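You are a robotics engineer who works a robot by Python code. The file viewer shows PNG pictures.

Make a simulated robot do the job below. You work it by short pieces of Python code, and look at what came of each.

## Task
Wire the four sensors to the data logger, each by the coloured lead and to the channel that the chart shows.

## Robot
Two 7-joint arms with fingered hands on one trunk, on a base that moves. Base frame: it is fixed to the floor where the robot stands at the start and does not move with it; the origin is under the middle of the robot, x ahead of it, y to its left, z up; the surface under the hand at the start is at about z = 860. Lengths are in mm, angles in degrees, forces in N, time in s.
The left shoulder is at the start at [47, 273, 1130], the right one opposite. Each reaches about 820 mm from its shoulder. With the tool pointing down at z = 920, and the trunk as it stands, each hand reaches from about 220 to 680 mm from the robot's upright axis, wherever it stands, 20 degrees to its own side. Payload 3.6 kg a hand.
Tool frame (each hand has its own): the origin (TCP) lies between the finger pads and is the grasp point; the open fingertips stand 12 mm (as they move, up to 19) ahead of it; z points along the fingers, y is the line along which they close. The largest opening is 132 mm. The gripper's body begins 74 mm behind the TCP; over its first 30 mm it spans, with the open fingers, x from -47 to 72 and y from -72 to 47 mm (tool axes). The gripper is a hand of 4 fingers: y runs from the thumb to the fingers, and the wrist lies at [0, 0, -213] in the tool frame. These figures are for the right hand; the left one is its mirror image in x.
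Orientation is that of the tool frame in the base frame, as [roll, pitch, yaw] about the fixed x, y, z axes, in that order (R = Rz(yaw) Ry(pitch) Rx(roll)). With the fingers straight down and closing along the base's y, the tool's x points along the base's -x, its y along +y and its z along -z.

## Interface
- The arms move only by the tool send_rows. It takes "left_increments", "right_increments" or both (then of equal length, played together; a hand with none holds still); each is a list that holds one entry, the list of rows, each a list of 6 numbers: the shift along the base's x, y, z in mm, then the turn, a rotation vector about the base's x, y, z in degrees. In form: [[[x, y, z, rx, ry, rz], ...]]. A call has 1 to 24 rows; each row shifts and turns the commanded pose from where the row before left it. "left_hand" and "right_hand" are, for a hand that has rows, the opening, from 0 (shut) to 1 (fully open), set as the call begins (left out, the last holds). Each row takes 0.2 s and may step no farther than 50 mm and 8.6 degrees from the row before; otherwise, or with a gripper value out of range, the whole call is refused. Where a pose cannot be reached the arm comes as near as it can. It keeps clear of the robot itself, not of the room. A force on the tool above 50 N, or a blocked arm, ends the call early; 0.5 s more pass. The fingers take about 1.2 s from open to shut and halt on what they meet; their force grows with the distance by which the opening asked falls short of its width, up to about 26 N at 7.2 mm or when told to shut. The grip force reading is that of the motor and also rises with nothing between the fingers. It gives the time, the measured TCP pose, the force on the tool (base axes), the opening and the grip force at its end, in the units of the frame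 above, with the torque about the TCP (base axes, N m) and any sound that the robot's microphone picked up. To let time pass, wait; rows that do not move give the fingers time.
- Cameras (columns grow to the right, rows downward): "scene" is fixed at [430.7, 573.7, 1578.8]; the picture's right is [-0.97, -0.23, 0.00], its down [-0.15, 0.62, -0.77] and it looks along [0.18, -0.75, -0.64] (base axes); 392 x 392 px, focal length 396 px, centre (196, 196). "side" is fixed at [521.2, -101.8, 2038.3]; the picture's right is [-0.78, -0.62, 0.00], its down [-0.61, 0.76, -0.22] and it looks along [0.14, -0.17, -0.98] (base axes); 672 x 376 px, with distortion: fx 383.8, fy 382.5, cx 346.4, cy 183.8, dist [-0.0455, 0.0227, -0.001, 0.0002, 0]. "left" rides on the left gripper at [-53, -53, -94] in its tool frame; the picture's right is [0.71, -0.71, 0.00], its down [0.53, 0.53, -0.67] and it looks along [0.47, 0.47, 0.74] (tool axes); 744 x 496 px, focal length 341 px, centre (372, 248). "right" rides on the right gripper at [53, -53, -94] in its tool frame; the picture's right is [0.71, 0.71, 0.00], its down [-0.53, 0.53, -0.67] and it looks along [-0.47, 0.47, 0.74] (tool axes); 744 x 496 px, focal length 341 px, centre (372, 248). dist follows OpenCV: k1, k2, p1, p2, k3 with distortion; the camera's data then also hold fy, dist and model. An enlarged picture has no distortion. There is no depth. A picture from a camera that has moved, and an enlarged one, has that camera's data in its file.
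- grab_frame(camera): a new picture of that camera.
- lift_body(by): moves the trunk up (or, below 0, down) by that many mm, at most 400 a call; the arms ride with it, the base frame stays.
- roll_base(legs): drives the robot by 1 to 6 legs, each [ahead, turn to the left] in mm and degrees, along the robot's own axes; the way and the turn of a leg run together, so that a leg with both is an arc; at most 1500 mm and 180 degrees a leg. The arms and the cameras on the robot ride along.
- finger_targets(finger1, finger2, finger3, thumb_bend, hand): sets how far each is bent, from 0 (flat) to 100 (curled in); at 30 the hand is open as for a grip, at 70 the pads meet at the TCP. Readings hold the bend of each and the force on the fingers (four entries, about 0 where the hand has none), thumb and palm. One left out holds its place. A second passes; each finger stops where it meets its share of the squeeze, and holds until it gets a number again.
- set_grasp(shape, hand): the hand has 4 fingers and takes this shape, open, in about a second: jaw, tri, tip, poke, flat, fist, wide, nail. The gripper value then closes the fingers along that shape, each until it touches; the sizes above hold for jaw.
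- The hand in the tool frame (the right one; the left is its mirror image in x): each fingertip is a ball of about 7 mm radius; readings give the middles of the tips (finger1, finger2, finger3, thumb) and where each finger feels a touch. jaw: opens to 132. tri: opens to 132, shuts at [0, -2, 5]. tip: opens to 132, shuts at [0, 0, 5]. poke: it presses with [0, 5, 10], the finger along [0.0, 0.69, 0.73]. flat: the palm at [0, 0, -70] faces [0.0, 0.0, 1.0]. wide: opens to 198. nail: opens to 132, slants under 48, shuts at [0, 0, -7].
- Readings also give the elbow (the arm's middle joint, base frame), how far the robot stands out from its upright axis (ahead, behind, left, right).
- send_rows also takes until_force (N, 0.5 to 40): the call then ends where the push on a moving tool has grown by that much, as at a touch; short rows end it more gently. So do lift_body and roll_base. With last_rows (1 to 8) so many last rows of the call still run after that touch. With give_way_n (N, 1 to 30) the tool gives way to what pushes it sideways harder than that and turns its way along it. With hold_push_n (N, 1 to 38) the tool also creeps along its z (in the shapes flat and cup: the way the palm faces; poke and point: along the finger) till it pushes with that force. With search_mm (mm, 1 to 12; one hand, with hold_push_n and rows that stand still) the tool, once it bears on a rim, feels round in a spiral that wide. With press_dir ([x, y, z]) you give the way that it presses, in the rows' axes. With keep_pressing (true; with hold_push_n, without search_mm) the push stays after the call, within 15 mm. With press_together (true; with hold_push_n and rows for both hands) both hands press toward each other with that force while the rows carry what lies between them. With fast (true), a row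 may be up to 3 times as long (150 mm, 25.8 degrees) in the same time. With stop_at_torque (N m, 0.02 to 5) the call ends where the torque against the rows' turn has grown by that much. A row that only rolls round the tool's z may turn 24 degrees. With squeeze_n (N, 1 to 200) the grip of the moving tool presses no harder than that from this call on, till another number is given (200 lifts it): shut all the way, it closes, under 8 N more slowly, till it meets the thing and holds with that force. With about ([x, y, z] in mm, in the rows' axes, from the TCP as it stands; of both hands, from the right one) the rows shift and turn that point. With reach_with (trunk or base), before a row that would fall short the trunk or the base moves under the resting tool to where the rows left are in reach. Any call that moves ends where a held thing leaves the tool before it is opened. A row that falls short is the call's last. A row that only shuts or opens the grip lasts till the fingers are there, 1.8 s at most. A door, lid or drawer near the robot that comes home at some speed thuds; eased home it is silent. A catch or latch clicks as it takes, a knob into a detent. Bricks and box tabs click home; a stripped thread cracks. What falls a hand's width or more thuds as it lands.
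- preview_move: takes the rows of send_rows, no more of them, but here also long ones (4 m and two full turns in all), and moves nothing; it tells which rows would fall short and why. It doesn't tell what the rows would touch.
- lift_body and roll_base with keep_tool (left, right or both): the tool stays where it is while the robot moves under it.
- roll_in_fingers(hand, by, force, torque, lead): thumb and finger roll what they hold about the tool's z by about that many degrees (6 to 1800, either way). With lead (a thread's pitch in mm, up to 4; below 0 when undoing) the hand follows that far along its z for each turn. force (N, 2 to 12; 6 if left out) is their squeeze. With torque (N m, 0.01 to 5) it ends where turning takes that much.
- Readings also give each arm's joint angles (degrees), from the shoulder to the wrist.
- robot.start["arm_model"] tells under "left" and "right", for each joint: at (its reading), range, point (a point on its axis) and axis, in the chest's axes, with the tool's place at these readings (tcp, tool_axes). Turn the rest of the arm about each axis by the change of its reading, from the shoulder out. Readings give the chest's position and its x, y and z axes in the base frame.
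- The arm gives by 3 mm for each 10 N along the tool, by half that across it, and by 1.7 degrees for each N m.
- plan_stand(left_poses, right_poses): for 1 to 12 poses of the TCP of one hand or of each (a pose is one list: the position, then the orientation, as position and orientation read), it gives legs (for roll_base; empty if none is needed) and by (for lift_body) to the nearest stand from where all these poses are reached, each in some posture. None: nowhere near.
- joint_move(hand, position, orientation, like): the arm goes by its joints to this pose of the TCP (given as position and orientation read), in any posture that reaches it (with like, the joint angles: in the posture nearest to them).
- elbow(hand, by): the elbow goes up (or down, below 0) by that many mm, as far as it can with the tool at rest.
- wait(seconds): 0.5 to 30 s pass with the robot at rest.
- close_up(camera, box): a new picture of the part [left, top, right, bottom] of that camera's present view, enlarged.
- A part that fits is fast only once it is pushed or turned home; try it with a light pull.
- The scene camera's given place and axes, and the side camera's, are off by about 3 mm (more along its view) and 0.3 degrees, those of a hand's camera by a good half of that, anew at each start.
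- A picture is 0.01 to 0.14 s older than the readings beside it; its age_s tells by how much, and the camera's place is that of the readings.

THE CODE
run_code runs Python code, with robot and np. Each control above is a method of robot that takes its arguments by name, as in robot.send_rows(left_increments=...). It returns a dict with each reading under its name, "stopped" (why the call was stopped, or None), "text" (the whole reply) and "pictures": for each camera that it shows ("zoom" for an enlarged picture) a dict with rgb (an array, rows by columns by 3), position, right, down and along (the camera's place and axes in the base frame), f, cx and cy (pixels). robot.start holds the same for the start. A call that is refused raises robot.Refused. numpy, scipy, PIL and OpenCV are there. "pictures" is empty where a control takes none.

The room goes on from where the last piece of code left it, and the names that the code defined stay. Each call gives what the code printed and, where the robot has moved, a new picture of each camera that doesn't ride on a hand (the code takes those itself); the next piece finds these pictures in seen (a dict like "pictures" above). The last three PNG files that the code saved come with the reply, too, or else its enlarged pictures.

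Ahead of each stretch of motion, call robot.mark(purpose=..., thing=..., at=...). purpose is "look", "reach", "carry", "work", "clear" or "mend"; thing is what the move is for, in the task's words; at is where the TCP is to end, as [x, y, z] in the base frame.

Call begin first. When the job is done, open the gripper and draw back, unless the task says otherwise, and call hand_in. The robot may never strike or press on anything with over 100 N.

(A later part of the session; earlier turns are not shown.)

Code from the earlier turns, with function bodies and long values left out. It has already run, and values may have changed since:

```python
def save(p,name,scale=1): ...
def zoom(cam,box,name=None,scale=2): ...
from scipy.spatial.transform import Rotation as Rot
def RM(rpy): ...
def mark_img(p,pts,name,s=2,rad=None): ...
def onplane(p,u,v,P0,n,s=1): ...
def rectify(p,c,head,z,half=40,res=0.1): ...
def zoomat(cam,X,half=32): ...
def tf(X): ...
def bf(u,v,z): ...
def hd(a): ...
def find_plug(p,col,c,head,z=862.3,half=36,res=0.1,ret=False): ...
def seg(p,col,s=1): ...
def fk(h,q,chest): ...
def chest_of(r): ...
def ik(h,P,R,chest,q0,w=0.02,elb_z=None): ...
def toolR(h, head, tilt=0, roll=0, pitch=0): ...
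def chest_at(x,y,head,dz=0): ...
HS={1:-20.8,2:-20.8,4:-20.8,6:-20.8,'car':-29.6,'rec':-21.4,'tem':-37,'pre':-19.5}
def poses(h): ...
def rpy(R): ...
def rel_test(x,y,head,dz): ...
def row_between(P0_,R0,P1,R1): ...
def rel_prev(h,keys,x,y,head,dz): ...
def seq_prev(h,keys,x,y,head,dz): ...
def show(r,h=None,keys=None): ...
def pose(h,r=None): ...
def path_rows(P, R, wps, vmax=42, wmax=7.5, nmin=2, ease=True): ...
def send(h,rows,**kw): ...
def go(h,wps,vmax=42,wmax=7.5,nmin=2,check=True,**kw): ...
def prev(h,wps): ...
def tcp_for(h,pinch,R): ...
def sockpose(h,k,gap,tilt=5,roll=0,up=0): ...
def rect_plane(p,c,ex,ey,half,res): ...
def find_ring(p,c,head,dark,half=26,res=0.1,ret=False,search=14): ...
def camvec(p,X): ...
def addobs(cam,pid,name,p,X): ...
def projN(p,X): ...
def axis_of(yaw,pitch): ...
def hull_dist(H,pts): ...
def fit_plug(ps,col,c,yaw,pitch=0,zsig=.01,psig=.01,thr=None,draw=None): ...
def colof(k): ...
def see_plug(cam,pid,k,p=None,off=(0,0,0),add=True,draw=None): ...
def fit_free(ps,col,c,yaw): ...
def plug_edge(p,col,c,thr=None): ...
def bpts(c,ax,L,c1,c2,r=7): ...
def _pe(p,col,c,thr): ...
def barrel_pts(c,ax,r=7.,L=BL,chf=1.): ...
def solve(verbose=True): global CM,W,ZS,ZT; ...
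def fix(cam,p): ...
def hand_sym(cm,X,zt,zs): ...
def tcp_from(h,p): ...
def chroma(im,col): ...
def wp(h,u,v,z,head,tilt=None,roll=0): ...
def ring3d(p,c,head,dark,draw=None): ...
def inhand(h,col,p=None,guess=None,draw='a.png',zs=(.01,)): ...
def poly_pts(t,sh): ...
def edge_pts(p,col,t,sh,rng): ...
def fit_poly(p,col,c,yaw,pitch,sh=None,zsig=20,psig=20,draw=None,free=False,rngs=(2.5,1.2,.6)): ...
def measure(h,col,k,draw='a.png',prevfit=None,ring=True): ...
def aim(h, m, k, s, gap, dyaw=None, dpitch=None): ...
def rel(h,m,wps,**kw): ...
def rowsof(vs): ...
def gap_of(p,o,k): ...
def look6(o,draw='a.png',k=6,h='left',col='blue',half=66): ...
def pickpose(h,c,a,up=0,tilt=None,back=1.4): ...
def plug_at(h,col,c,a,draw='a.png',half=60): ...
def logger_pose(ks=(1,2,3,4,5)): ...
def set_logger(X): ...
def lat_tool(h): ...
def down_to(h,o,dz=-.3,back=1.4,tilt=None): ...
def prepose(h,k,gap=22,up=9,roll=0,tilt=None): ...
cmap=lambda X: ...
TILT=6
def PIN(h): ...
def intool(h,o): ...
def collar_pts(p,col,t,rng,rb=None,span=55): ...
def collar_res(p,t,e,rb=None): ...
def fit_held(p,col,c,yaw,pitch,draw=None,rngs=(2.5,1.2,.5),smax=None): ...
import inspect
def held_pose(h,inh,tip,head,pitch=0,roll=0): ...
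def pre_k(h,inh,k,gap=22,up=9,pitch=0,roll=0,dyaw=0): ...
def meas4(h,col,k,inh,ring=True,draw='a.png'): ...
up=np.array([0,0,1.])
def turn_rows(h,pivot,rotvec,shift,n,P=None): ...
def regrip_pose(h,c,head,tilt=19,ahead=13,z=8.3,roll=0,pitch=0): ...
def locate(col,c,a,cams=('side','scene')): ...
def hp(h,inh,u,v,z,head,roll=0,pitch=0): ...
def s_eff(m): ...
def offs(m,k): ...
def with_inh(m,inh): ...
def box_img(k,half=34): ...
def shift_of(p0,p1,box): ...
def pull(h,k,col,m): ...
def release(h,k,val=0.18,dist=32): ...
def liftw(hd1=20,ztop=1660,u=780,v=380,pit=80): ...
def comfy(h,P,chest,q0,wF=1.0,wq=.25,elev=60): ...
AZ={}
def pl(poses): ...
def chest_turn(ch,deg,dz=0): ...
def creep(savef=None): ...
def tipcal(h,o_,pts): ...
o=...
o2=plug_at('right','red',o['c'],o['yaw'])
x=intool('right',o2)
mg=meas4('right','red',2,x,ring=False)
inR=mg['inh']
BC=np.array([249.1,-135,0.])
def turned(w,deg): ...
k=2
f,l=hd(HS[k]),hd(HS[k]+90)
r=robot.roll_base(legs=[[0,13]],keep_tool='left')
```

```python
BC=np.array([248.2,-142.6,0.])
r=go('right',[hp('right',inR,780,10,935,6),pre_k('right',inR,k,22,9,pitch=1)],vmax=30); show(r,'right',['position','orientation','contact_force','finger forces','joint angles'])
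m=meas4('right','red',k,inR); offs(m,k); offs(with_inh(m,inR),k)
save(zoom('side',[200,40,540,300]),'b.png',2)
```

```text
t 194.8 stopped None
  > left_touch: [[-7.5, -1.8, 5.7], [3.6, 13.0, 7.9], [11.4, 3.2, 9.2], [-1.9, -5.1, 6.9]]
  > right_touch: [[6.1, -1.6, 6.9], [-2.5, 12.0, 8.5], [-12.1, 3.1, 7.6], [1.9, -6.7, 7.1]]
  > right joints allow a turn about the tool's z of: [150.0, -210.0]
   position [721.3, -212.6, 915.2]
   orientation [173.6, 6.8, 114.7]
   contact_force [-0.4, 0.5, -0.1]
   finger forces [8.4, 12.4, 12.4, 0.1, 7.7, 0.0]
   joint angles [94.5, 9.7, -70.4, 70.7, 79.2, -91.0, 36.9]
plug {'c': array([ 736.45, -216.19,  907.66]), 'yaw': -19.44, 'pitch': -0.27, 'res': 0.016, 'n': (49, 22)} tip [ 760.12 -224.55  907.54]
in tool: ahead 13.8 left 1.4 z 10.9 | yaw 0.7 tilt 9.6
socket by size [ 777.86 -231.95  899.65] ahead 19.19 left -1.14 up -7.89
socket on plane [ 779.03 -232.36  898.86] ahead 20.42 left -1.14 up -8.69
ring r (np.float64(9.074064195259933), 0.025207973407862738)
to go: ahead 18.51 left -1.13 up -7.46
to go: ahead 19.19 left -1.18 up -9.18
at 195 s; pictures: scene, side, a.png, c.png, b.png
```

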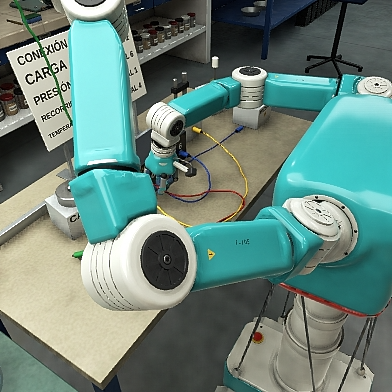

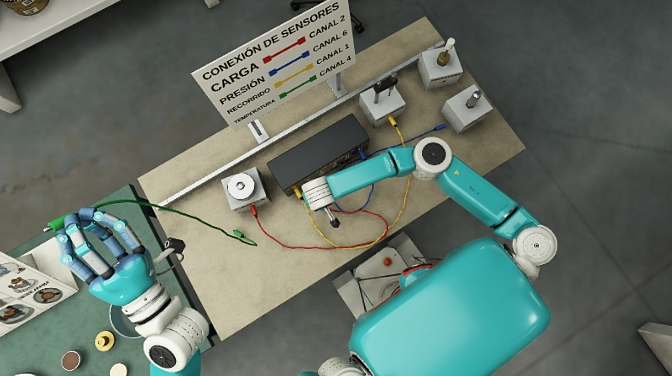

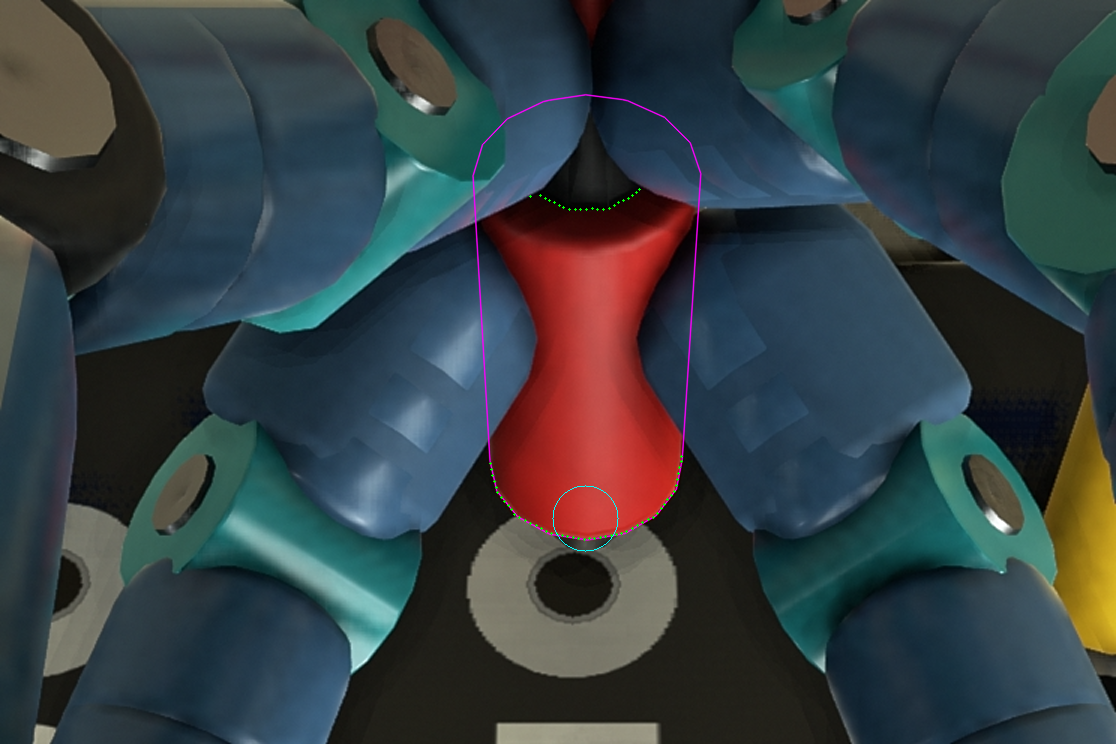

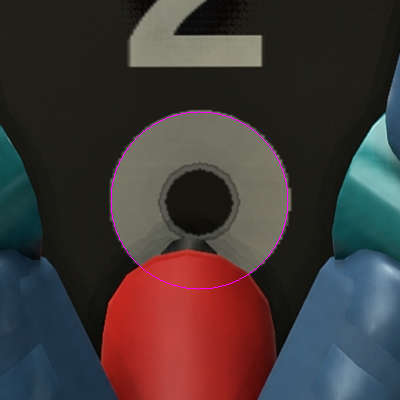

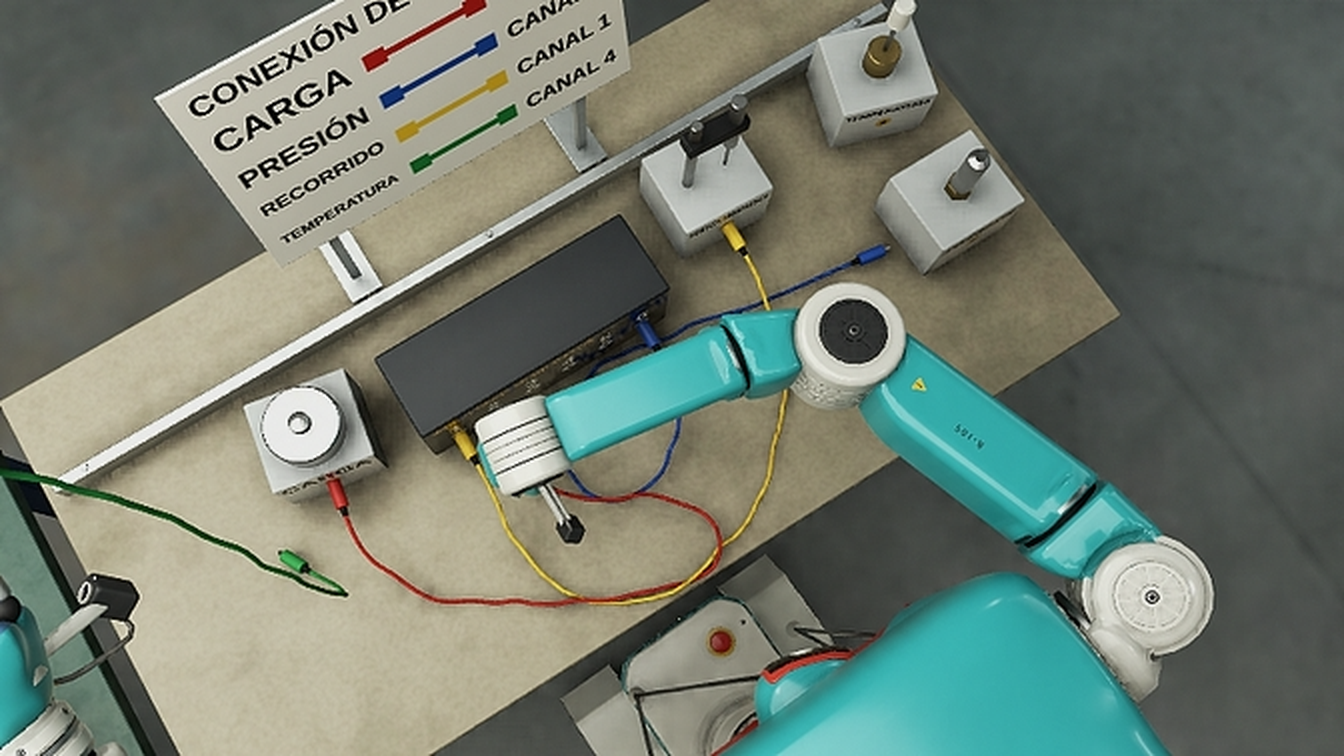

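```python
inR=m['inh']
tg=aim('right',m,k,s_eff(m),4,dpitch=1.5-m['pitch'])
r=rel('right',m,[tg],vmax=8); show(r,'right',['position','orientation','contact_force','finger forces'])
m2=meas4('right','red',k,inR); offs(m2,k); v=offs(with_inh(m2,inR),k); print('vs first',(s_eff(m)-with_inh(m2,inR)['tip'])@np.array([f,l,up]).T)
```

```text
t 195.8 stopped None
  > left_touch: [[-7.0, -2.1, 6.1], [2.7, 12.8, 8.3], [12.0, 3.0, 9.2], [-2.4, -4.8, 7.0]]
  > right_touch: [[6.1, -2.4, 6.0], [-2.8, 11.9, 8.9], [-12.0, 2.1, 8.7], [2.2, -7.8, 6.3]]
  > right joints allow a turn about the tool's z of: [140.0, -200.0]
   position [734.5, -217.9, 906.0]
   orientation [172.2, 7.6, 114.6]
   contact_force [0.6, 0.5, -1.4]
   finger forces [8.4, 12.5, 12.5, 0.0, 7.8, 0.0]
plug {'c': array([ 749.82, -224.77,  899.21]), 'yaw': -19.43, 'pitch': 1.24, 'res': 0.017, 'n': (48, 21)} tip [ 773.48 -233.12  899.75]
in tool: ahead 14.1 left 1.4 z 11.1 | yaw 0.7 tilt 9.4
socket by size [ 777.17 -233.33  899.6 ] ahead 3.55 left 1.02 up -0.15
socket on plane [ 778.53 -233.79  898.7 ] ahead 4.99 left 1.03 up -1.05
ring r (np.float64(9.0951664298734), 0.008320833351403323)
to go: ahead 2.87 left 1.01 up 0.28
to go: ahead 3.16 left 1.00 up 0.16
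vs first [3.36 2.55 0.21]
at 196 s; pictures: scene, side, a.png, c.png
```

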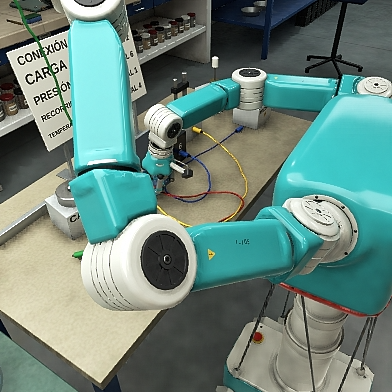

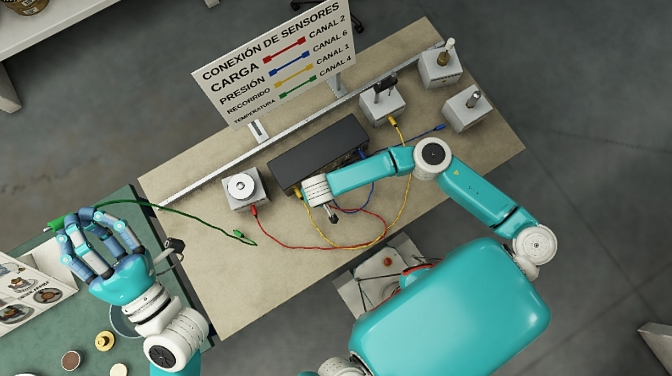

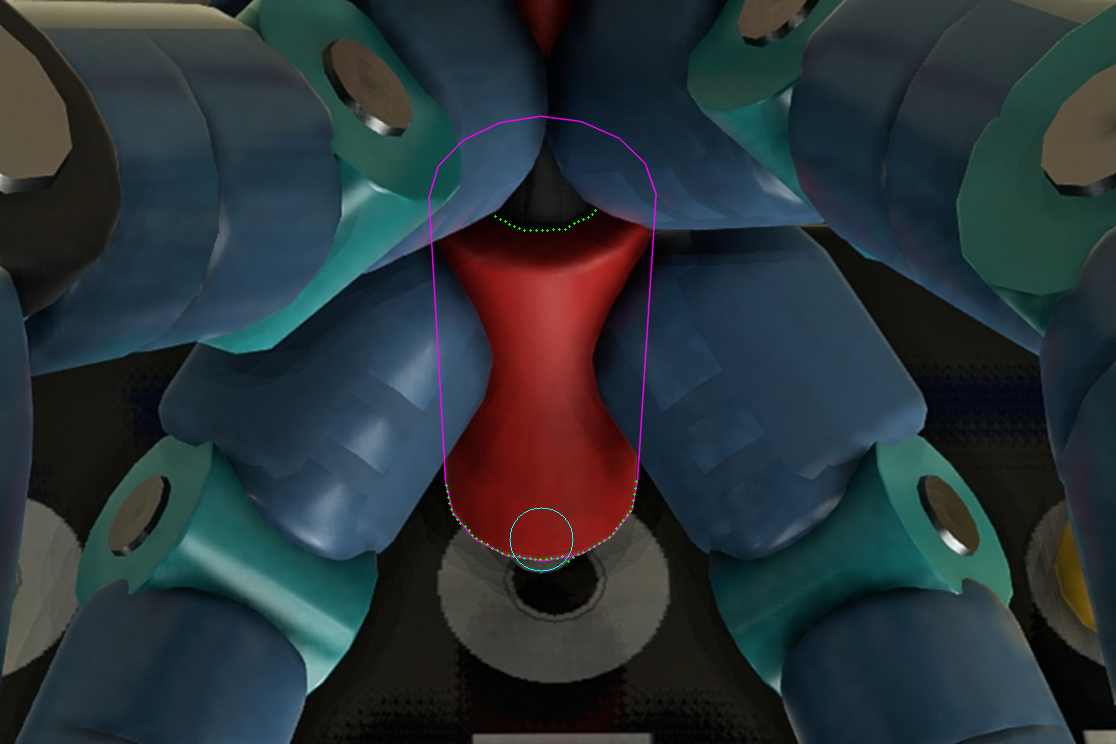

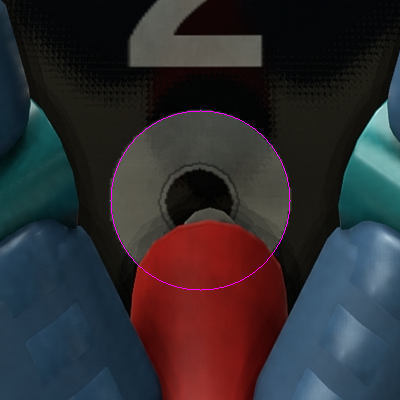

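```python
robot.mark(purpose='work',thing='red plug into channel 2',at=[float(x) for x in pose('right')[0]+f*12.5])
r=send('right',rowsof([l*1.0+f*.5]+[f*1.6]*10),until_force=8.5); show(r,'right',['position','orientation','contact_force','torque','finger forces'])
F=np.array(r['right_contact_force']); print('along',F@f,'left',F@l,'up',F[2])
m3=meas4('right','red',k,inR,ring=False); print(gap_of(m3['pf'],m3,k)); print('depth',(m3['tip']-s_eff(m2))@f)
```

```text
t 198.4 stopped stopped in row 11 (right hand): the force on the tool changed by as much as was asked; the commanded pose now lies on the row's line, as far along as the tool got
  > left_touch: [[-6.8, -1.4, 6.2], [2.4, 13.2, 7.7], [12.0, 2.9, 9.8], [-2.1, -4.4, 6.2]]
  > right_touch: [[6.0, -2.3, 7.5], [-2.9, 12.3, 8.2], [-12.1, 3.3, 8.6], [1.9, -6.6, 5.6]]
  > right joints allow a turn about the tool's z of: [140.0, -200.0]
  > stopped in row 11 (right hand): the force on the tool changed by as much as was asked; the commanded pose now lies on the row's line, as far along as the tool got
   position [743.0, -220.8, 907.5]
   orientation [172.3, 7.8, 114.8]
   contact_force [-1.5, 0.6, -1.1]
   torque [0.01, 0.05, 0.0]
   finger forces [8.7, 13.5, 14.3, 0.0, 8.0, 0.0]
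along -1.6139459575128883 left 0.07196142180228574 up -1.1
plug {'c': array([ 758.22, -225.74,  897.84]), 'yaw': -19.36, 'pitch': 1.43, 'res': 0.015, 'n': (48, 19)} tip [ 781.89 -234.06  898.46]
in tool: ahead 13.5 left 1.3 z 10.8 | yaw 0.6 tilt 9.4
(4.6, 1.16)
depth 5.376251141535478
at 199 s; pictures: scene, side, a.png
```

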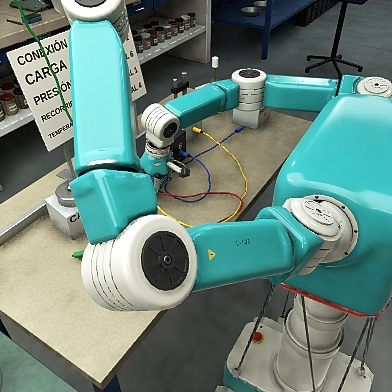

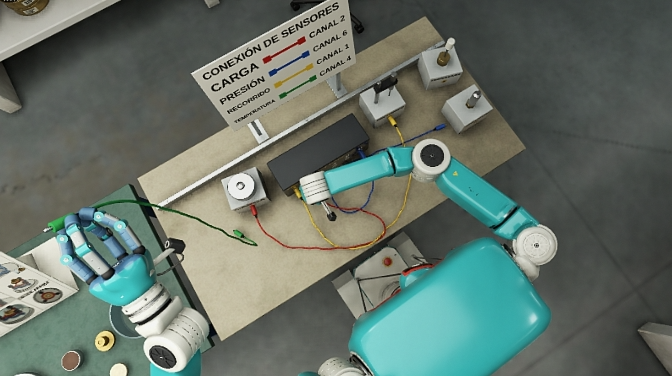

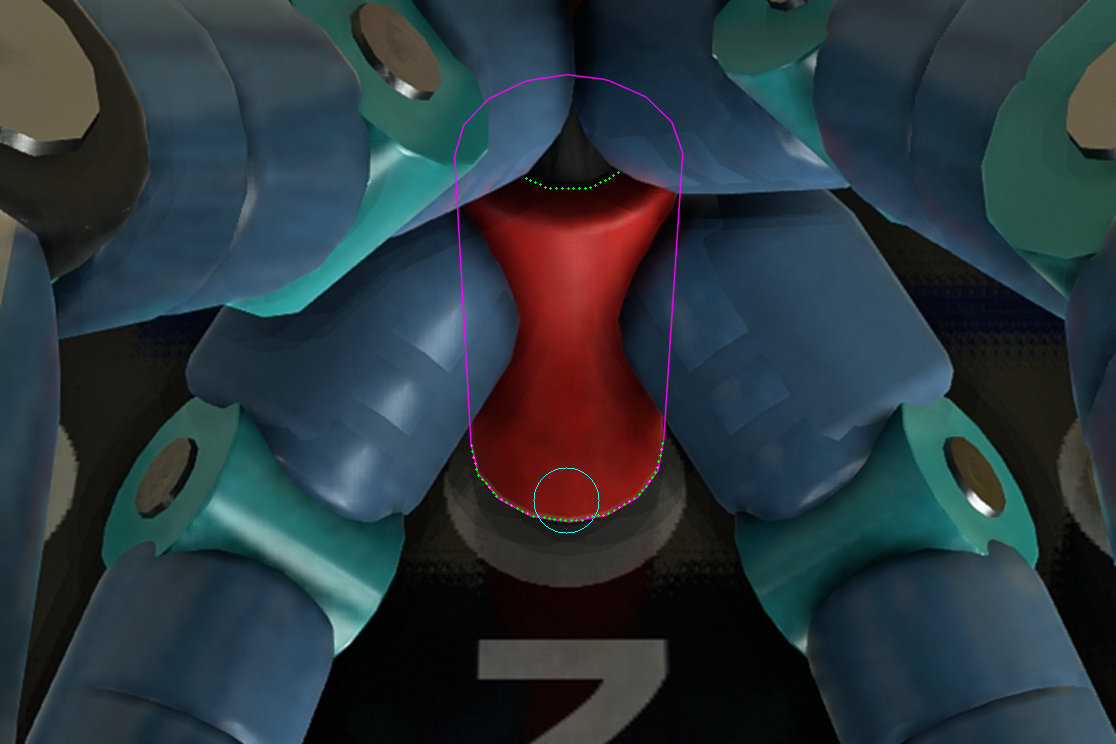

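```python
inR=m3['inh']; P,R=pose('right'); piv=P+R@(inR[0]+inR[1]*8)
rows=turn_rows('right',piv,-l*3.8,up*.4,2)+rowsof([f*1.5]*11)
r=send('right',rows,until_force=14); show(r,'right',['position','orientation','contact_force','torque','finger forces'])
F=np.array(r['right_contact_force']); print('along',F@f,'left',F@l,'up',F[2])
m4=meas4('right','red',k,inR,ring=False); print(gap_of(m4['pf'],m4,k))
```

```text
t 200.8 stopped stopped in row 8 (right hand): the force on the tool changed by as much as was asked; the commanded pose now lies on the row's line, as far along as the tool got
  > left_touch: [[-7.0, -2.3, 5.9], [2.6, 12.7, 8.1], [12.0, 2.1, 8.1], [-1.6, -5.0, 5.7]]
  > right_touch: [[5.9, -1.9, 7.6], [-3.0, 12.4, 10.1], [-11.8, 3.1, 9.9], [2.4, -7.5, 5.6]]
  > right joints allow a turn about the tool's z of: [140.0, -210.0]
  > stopped in row 8 (right hand): the force on the tool changed by as much as was asked; the commanded pose now lies on the row's line, as far along as the tool got
   position [743.9, -221.3, 903.7]
   orientation [169.5, 10.0, 114.6]
   contact_force [-3.5, 0.4, -0.1]
   torque [0.01, 0.09, -0.01]
   finger forces [9.5, 14.6, 14.9, 0.0, 9.3, 0.1]
along -3.4362089806318714 left -0.7761880193773116 up -0.1
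plug {'c': array([ 759.13, -225.46,  897.8 ]), 'yaw': -19.25, 'pitch': 3.84, 'res': 0.015, 'n': (47, 18)} tip [ 782.77 -233.72  899.48]
in tool: ahead 13.5 left 1.2 z 11.2 | yaw 0.5 tilt 10.5
(4.5, 1.24)
at 201 s; pictures: scene, side, a.png
```

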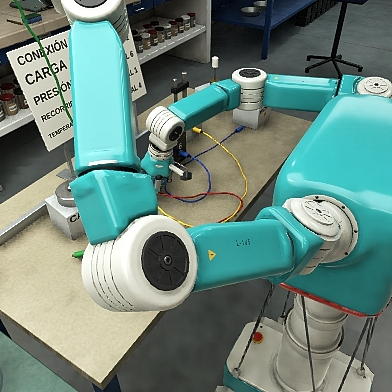

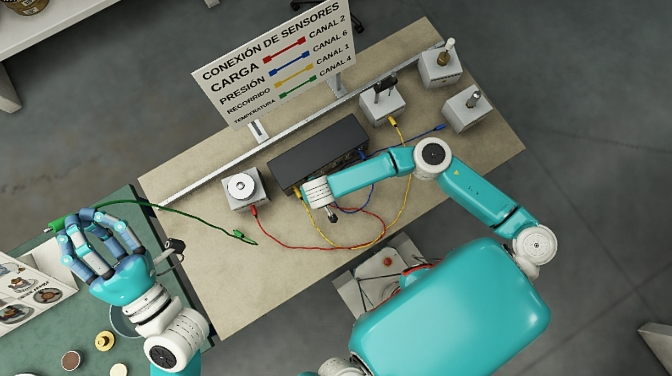

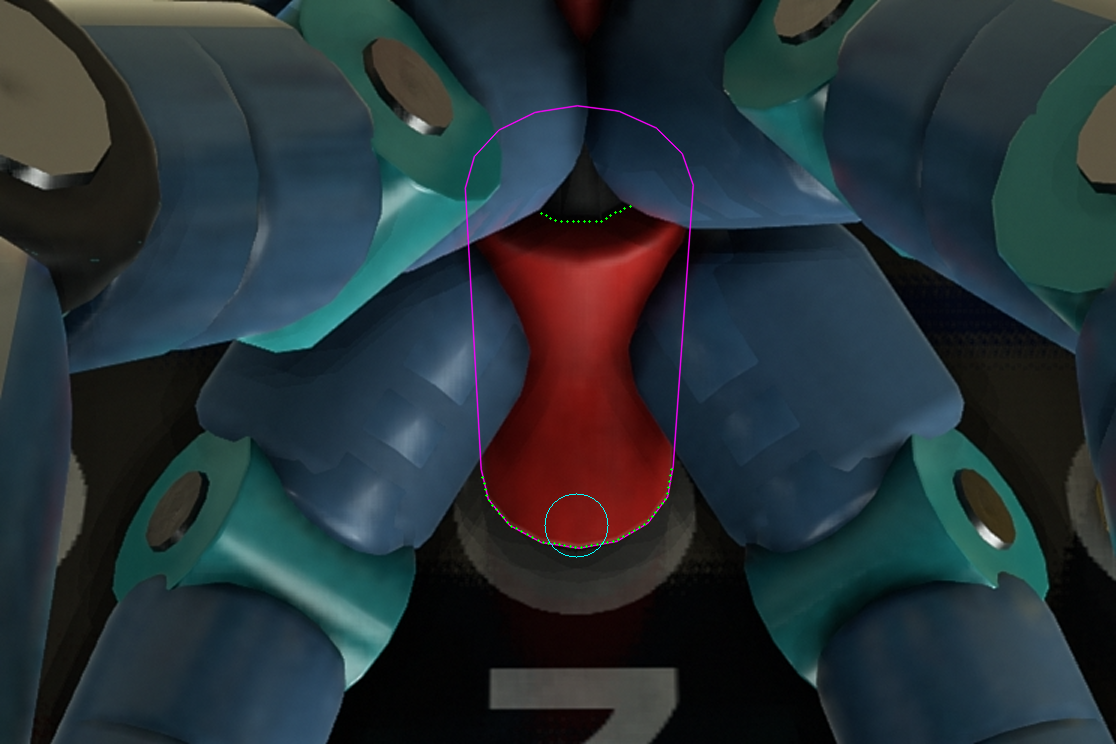

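```python
r=send('right',rowsof([up*1.7-l*.2]+[f*1.5]*11),until_force=14); show(r,'right',['position','orientation','contact_force','torque','finger forces'])
F=np.array(r['right_contact_force']); print('along',F@f,'left',F@l,'up',F[2])
m5=meas4('right','red',k,m4['inh'],ring=False); print(gap_of(m5['pf'],m5,k))
```

```text
t 203.7 stopped None
  > left_touch: [[-6.7, -1.8, 5.7], [2.5, 13.0, 8.1], [12.2, 2.6, 8.1], [-1.7, -4.5, 6.9]]
  > right_touch: [[6.3, -2.7, 6.6], [-3.5, 11.7, 10.6], [-12.9, 2.6, 11.9], [2.3, -7.1, 6.4]]
  > right joints allow a turn about the tool's z of: [150.0, -200.0]
  > heard: snap
   position [751.7, -223.7, 907.8]
   orientation [169.9, 10.0, 114.9]
   contact_force [-14.6, 5.9, -1.3]
   torque [0.1, 0.24, -0.06]
   finger forces [11.8, 17.3, 18.9, 0.0, 9.9, 0.1]
along -15.728853881672672 left 0.7570703857572071 up -1.3
plug {'c': array([ 766.8 , -228.15,  899.97]), 'yaw': -19.16, 'pitch': 0.85, 'res': 0.012, 'n': (43, 15)} tip [ 790.51 -236.39  900.34]
in tool: ahead 13.0 left 1.3 z 12.3 | yaw 0.5 tilt 13.1
(0.1, 1.05)
at 204 s; pictures: scene, side, a.png
```

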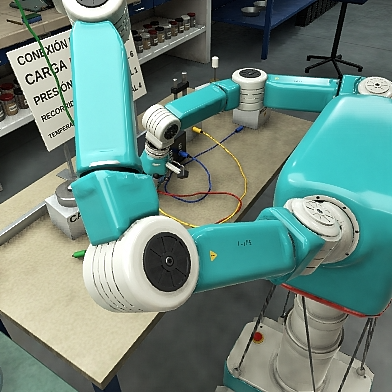

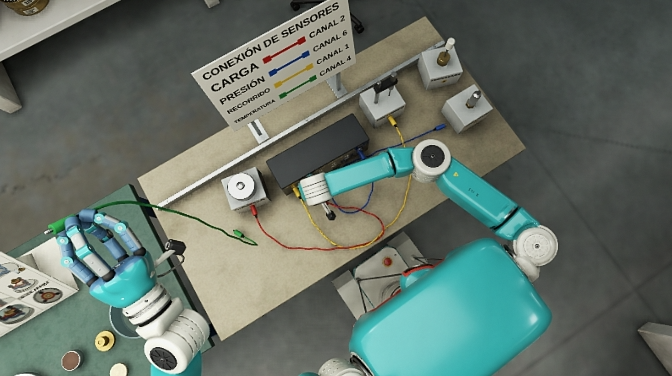

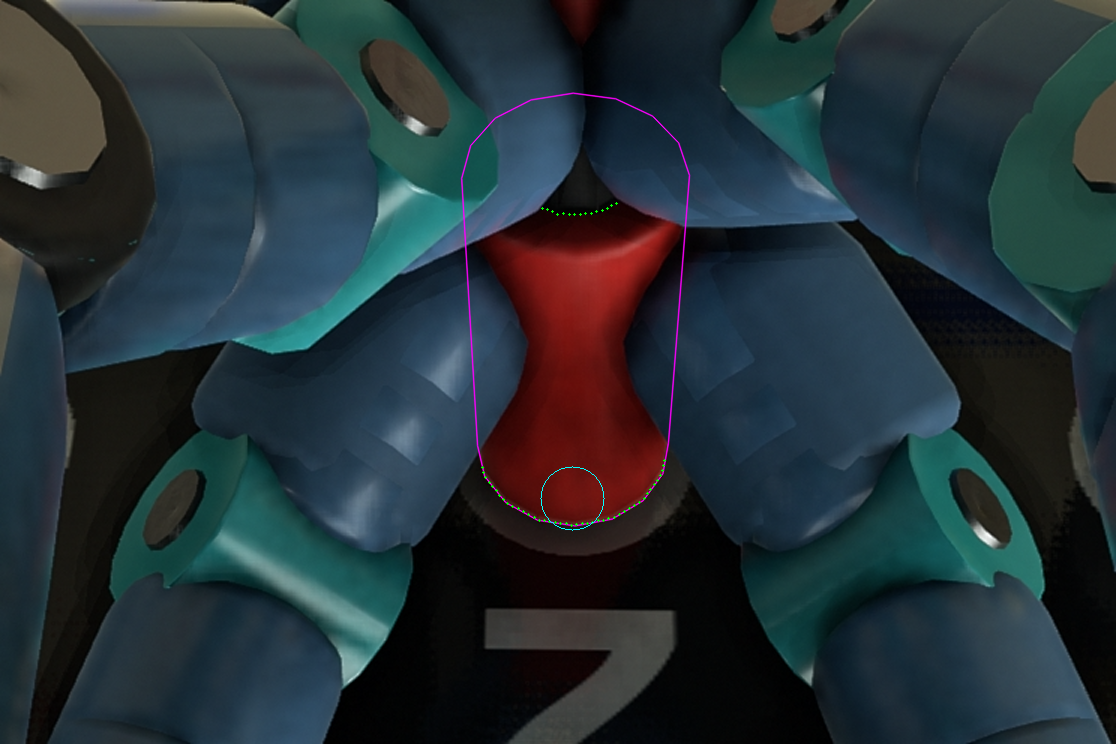

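```python
exec(inspect.getsource(pull).replace('+3)*.6','+3)*.5'))
m6=pull('right',k,'red',m5); creep()
lo=locate('blue',W['blueR'],AZ['blueR'],cams=('side',))
save(zoom('side',[200,40,540,300]),'b.png',2)
```

```text
t 204.9 stopped None
  > left_mean force: [0.03, 0.15, -0.51]
  > left_touch: [[-7.0, -2.3, 5.5], [2.9, 13.4, 7.7], [11.9, 3.3, 9.1], [-2.0, -6.0, 6.4]]
  > right_mean force: [-0.23, 3.1, -0.79]
  > right_touch: [[6.2, -1.1, 6.6], [-3.1, 13.4, 11.1], [-12.6, 3.3, 11.6], [2.0, -5.7, 6.4]]
  > right joints allow a turn about the tool's z of: [140.0, -200.0]
   position [750.7, -222.9, 906.7]
   finger forces [10.8, 14.2, 11.6, 0.0, 10.3, 0.0]
pull -1.2391037935417644
plug {'c': array([ 766.34, -227.52,  899.45]), 'yaw': -18.47, 'pitch': 0.93, 'res': 0.011, 'n': (43, 14)} tip [ 790.14 -235.47  899.86]
in tool: ahead 13.1 left 1.5 z 12.4 | yaw 1.3 tilt 14.0
(0.1, 1.05)
green creep px (9 px/mm) 0 3 0.98 forces [8.9, 12.9, 12.4, 0.1, 10.0, 0.1] [[-7.0, -2.3, 5.5], [2.9, 13.4, 7.7], [11.9, 3.3, 9.1], [-2.0, -6.0, 6.4]]
side [ 568.99 -642.94  866.7 ] -117.4 len 30.8
at 205 s; pictures: scene, side, a.png, b.png
```

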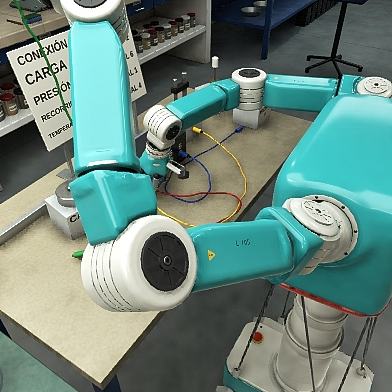

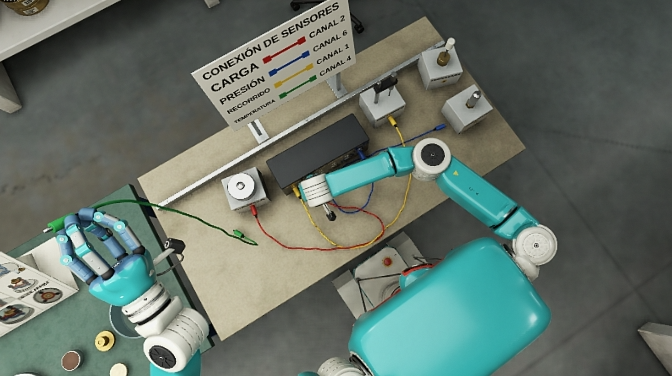

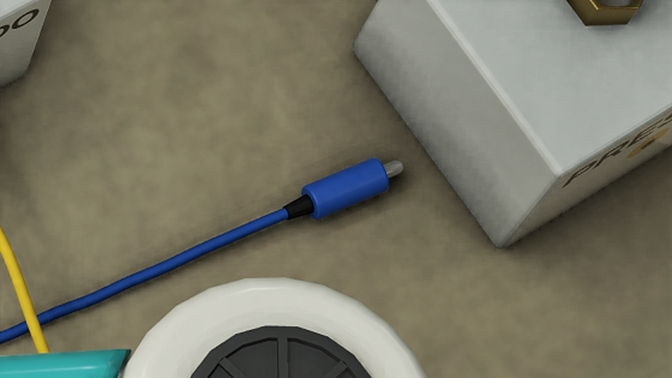

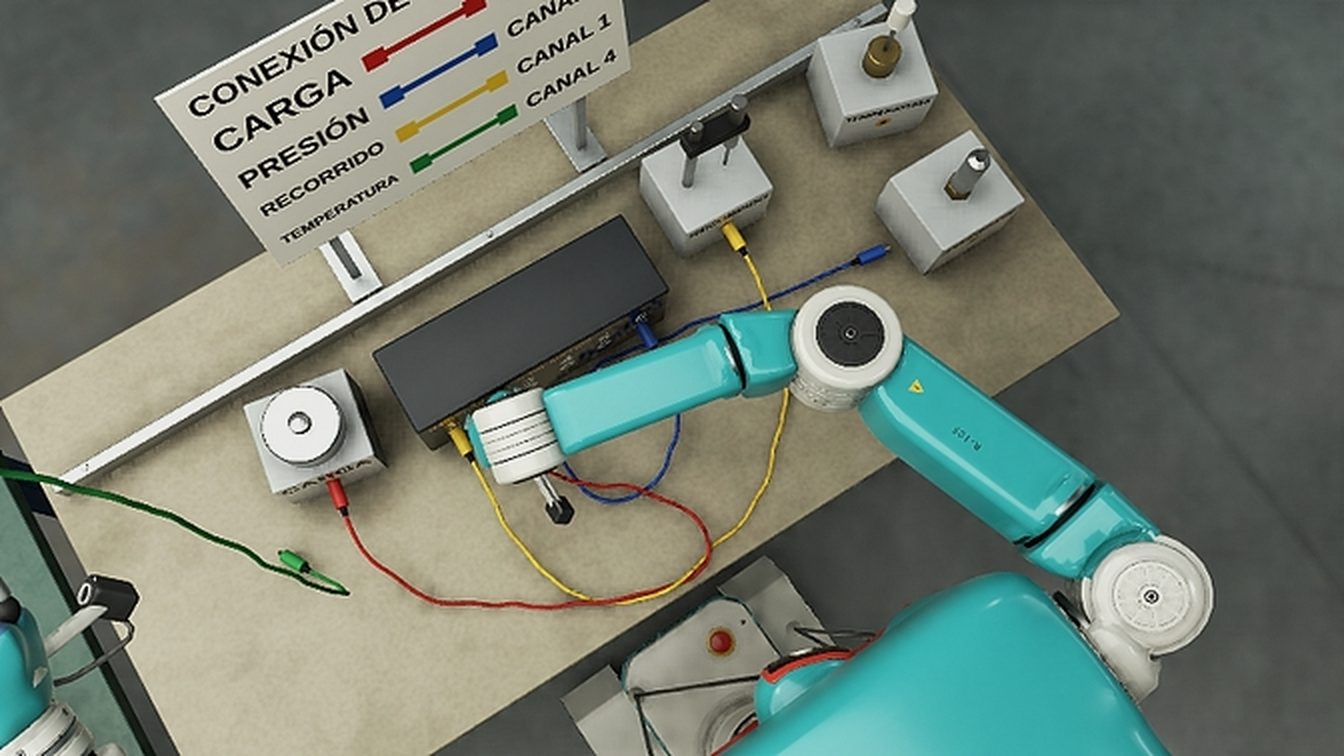

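```python
r=send('right',rowsof([-f*1.6+l*.9,-f*1.4,[0,0,0],[0,0,0]])); show(r,'right',['position','finger forces']); print('pull',np.array(r['right_mean force'])@f)
m7=meas4('right','red',k,m6['inh'],ring=False); print(gap_of(m7['pf'],m7,k))
W['blueR']=np.array([569.0,-642.9,866.7])
hv=pickpose('right',W['blueR'],AZ['blueR'],up=19,back=2.2)
wms=[wp('right',765,-90,965,-25,8),wp('right',760,-300,955,-75,7),(hv[0]+bf(0,14,0)+up*22,toolR('right',AZ['blueR']+4,TILT)),hv]
P,R=pose('right'); print(prev('right',[(P-R[:,2]*32-f*7,R)]+wms+[pickpose('right',W['blueR'],AZ['blueR'])]))
print(tf(hv[0]))
```

```text
t 205.8 stopped None
  > left_mean force: [-0.23, -0.07, -0.78]
  > left_touch: [[-7.1, -2.2, 6.0], [3.4, 12.7, 8.1], [11.9, 2.8, 8.8], [-2.2, -5.5, 6.2]]
  > right_mean force: [3.74, 1.65, -1.28]
  > right_touch: [[5.8, -2.3, 7.5], [-2.6, 13.3, 12.4], [-12.1, 3.5, 11.1], [2.8, -6.3, 6.4]]
  > right joints allow a turn about the tool's z of: [140.0, -200.0]
   position [750.2, -222.9, 906.8]
   finger forces [10.5, 13.3, 10.5, 0.0, 10.0, 0.0]
pull 2.986979415017062
plug {'c': array([ 766.2 , -228.44,  900.34]), 'yaw': -18.15, 'pitch': 1.2, 'res': 0.012, 'n': (44, 14)} tip [ 790.04 -236.26  900.87]
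in tool: ahead 13.7 left 1.6 z 13.0 | yaw 1.7 tilt 13.8
(0.2, 1.06)
every row is in reach
[ 758.58 -390.53  893.89]
at 206 s; pictures: scene, side, a.png
```

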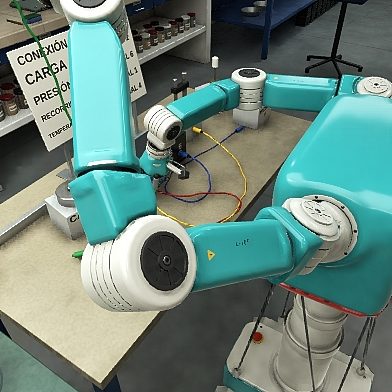

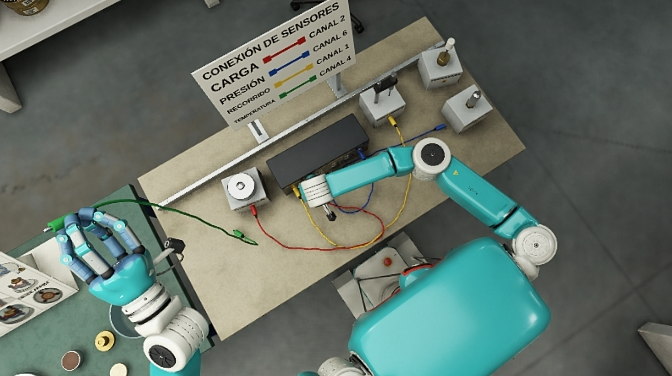

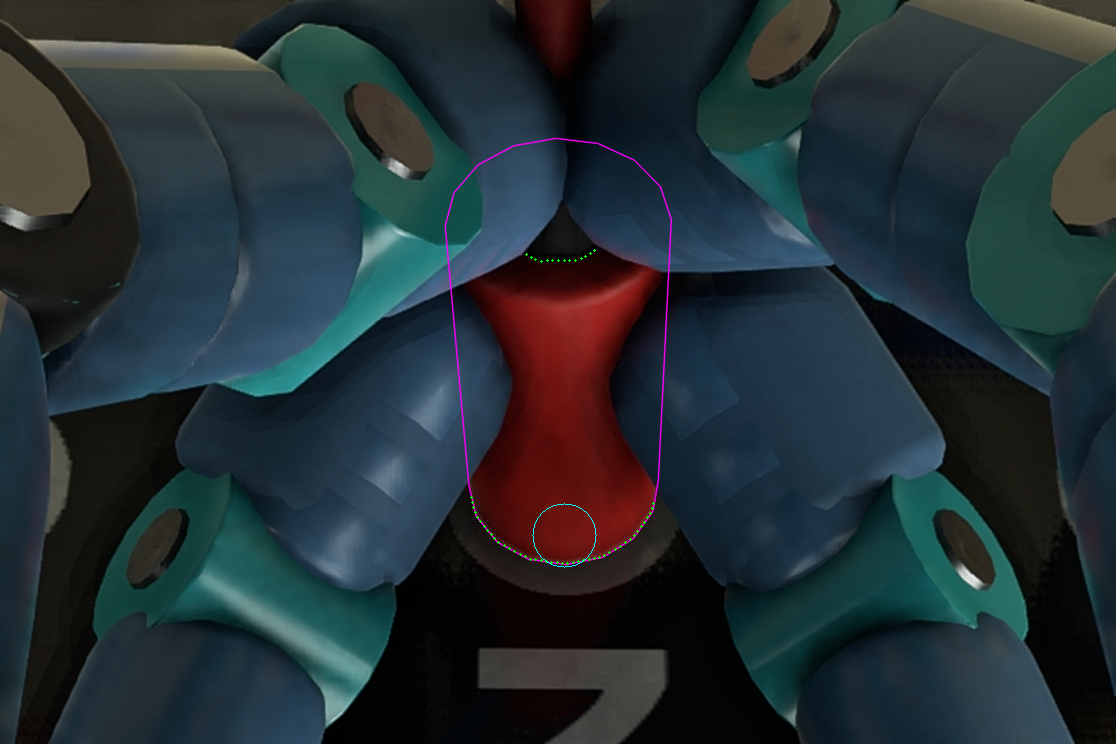

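```python
r=release('right',k,val=.27); show(r,'right',['position','contact_force','finger forces'])
save(zoomat('right',W[k]-f*10,80),'b.png')
robot.mark(purpose='reach',thing='blue lead, right plug',at=[float(x) for x in pickpose('right',W['blueR'],AZ['blueR'],back=2.2)[0]])
r=go('right',wms); show(r,'right',['position','orientation','contact_force','joint angles'])
o=plug_at('right','blue',W['blueR'],AZ['blueR']); x=intool('right',o)
X=logger_pose((3,4,5))
save(robot.grab_frame(camera='right')['pictures']['right'],'c.png',1.5)
```

```text
t 207.1 stopped None
  > left_touch: [[-7.0, -2.6, 6.7], [2.7, 13.2, 8.2], [11.9, 2.7, 9.4], [-1.9, -5.4, 5.7]]
  > right joints allow a turn about the tool's z of: [150.0, -210.0]
   position [732.7, -217.0, 938.6]
   contact_force [0.0, -0.2, 0.1]
   finger forces [0.0, 0.1, 0.1, 0.1, 0.0, 0.0]
t 210.4 stopped None
  > left_touch: [[-7.0, -2.3, 6.7], [3.3, 13.4, 8.2], [11.9, 3.4, 8.7], [-1.8, -4.6, 6.3]]
  > right joints allow a turn about the tool's z of: [70.0, -270.0]
   position [575.4, -630.3, 894.8]
   orientation [175.4, 4.5, 17.4]
   contact_force [0.1, -0.2, 0.4]
   joint angles [70.0, 73.9, -64.8, 104.0, 88.1, -91.7, 100.8]
{'c': array([ 570.66, -640.12,  865.86]), 'yaw': -118.07, 'pitch': -1.01, 'res': 0.028, 'n': 199} moved [ 1.66  2.78 -0.84]
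in tool: ahead 8.8 left 0.4 z 30.4 | yaw -0.4 tilt 7.3
3 scene [ 766.92 -276.6   899.53] [ 3.42  0.23 -0.  ] (np.float64(9.003168930122824), 0.0847866820407237)
   both (array([ 766.9 , -276.39,  899.7 ]), [0.0673561100363189, 0.06735611003612589])
4 scene [ 750.77 -319.48  899.53] [ 2.46  0.83 -0.  ] (np.float64(9.139226385711263), 0.14443104636753468)
   both (array([ 750.74, -319.52,  899.51]), [0.04570505622786126, 0.04570505622777024])
5 scene [ 734.57 -362.73  899.53] [ 1.44  1.06 -0.  ] (np.float64(9.089255817110836), 0.11910419418502105)
   both (array([ 734.56, -362.57,  899.65]), [0.03431590081388703, 0.034315900813696634])
at 210 s; pictures: scene, side, b.png, a.png, c.png
```

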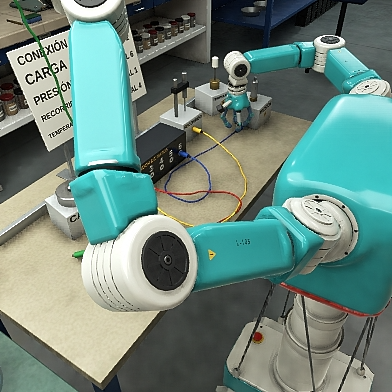

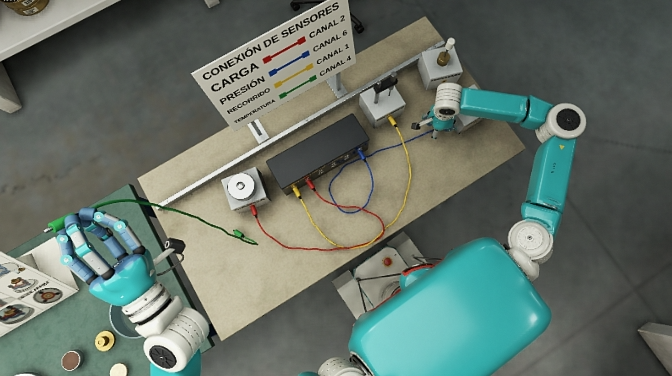

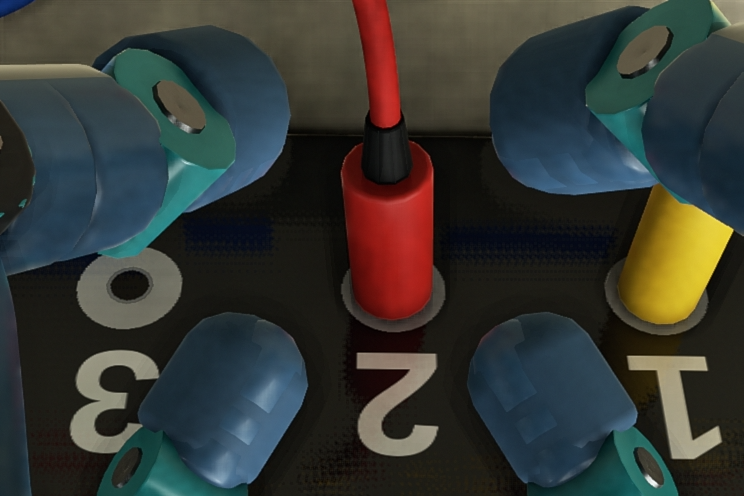

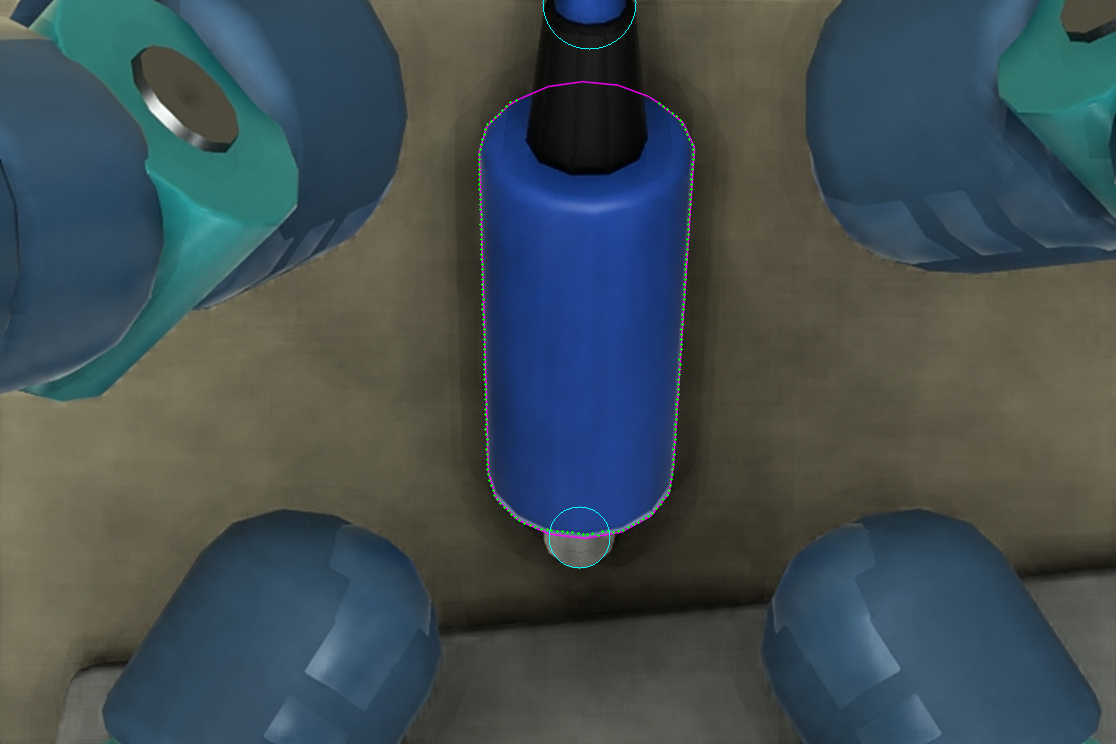

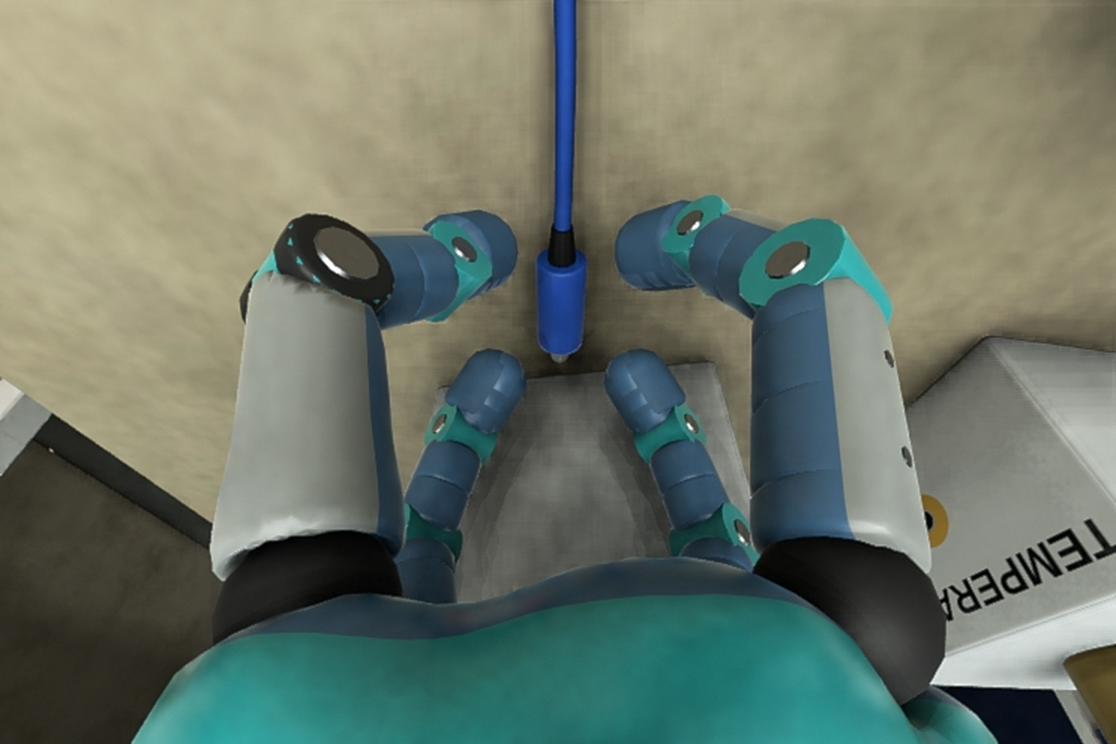

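```python
set_logger(X)
r=down_to('right',o,dz=.2,back=2.4); show(r,'right',['position','orientation','contact_force','finger forces'])
o2=plug_at('right','blue',o['c'],o['yaw']); x=intool('right',o2)
```

```text
logger -20.584384115262935 45.99960336660635 [ 799.27 -190.41  899.53] [ 718.41 -405.73  899.53]
to [ 576.69 -625.94  874.25]
t 211.4 stopped None
  > left_touch: [[-7.1, -1.9, 6.2], [2.5, 12.9, 8.2], [11.9, 3.3, 9.1], [-1.9, -5.0, 6.3]]
  > right_touch: [[24.5, -3.5, 13.6], -, -, [4.0, -26.3, 12.0]]
  > right joints allow a turn about the tool's z of: [70.0, -270.0]
   position [576.9, -626.1, 874.6]
   orientation [175.5, 4.0, 16.9]
   contact_force [0.2, 0.1, 4.2]
   finger forces [0.6, 0.1, 0.0, 0.0, 3.6, 0.0]
{'c': array([ 571.51, -640.93,  865.12]), 'yaw': -117.97, 'pitch': -0.88, 'res': 0.028, 'n': 188} moved [ 0.85 -0.82 -0.74]
in tool: ahead 14.9 left 1.3 z 10.7 | yaw -0.1 tilt 6.8
at 211 s; pictures: scene, side, a.png
```

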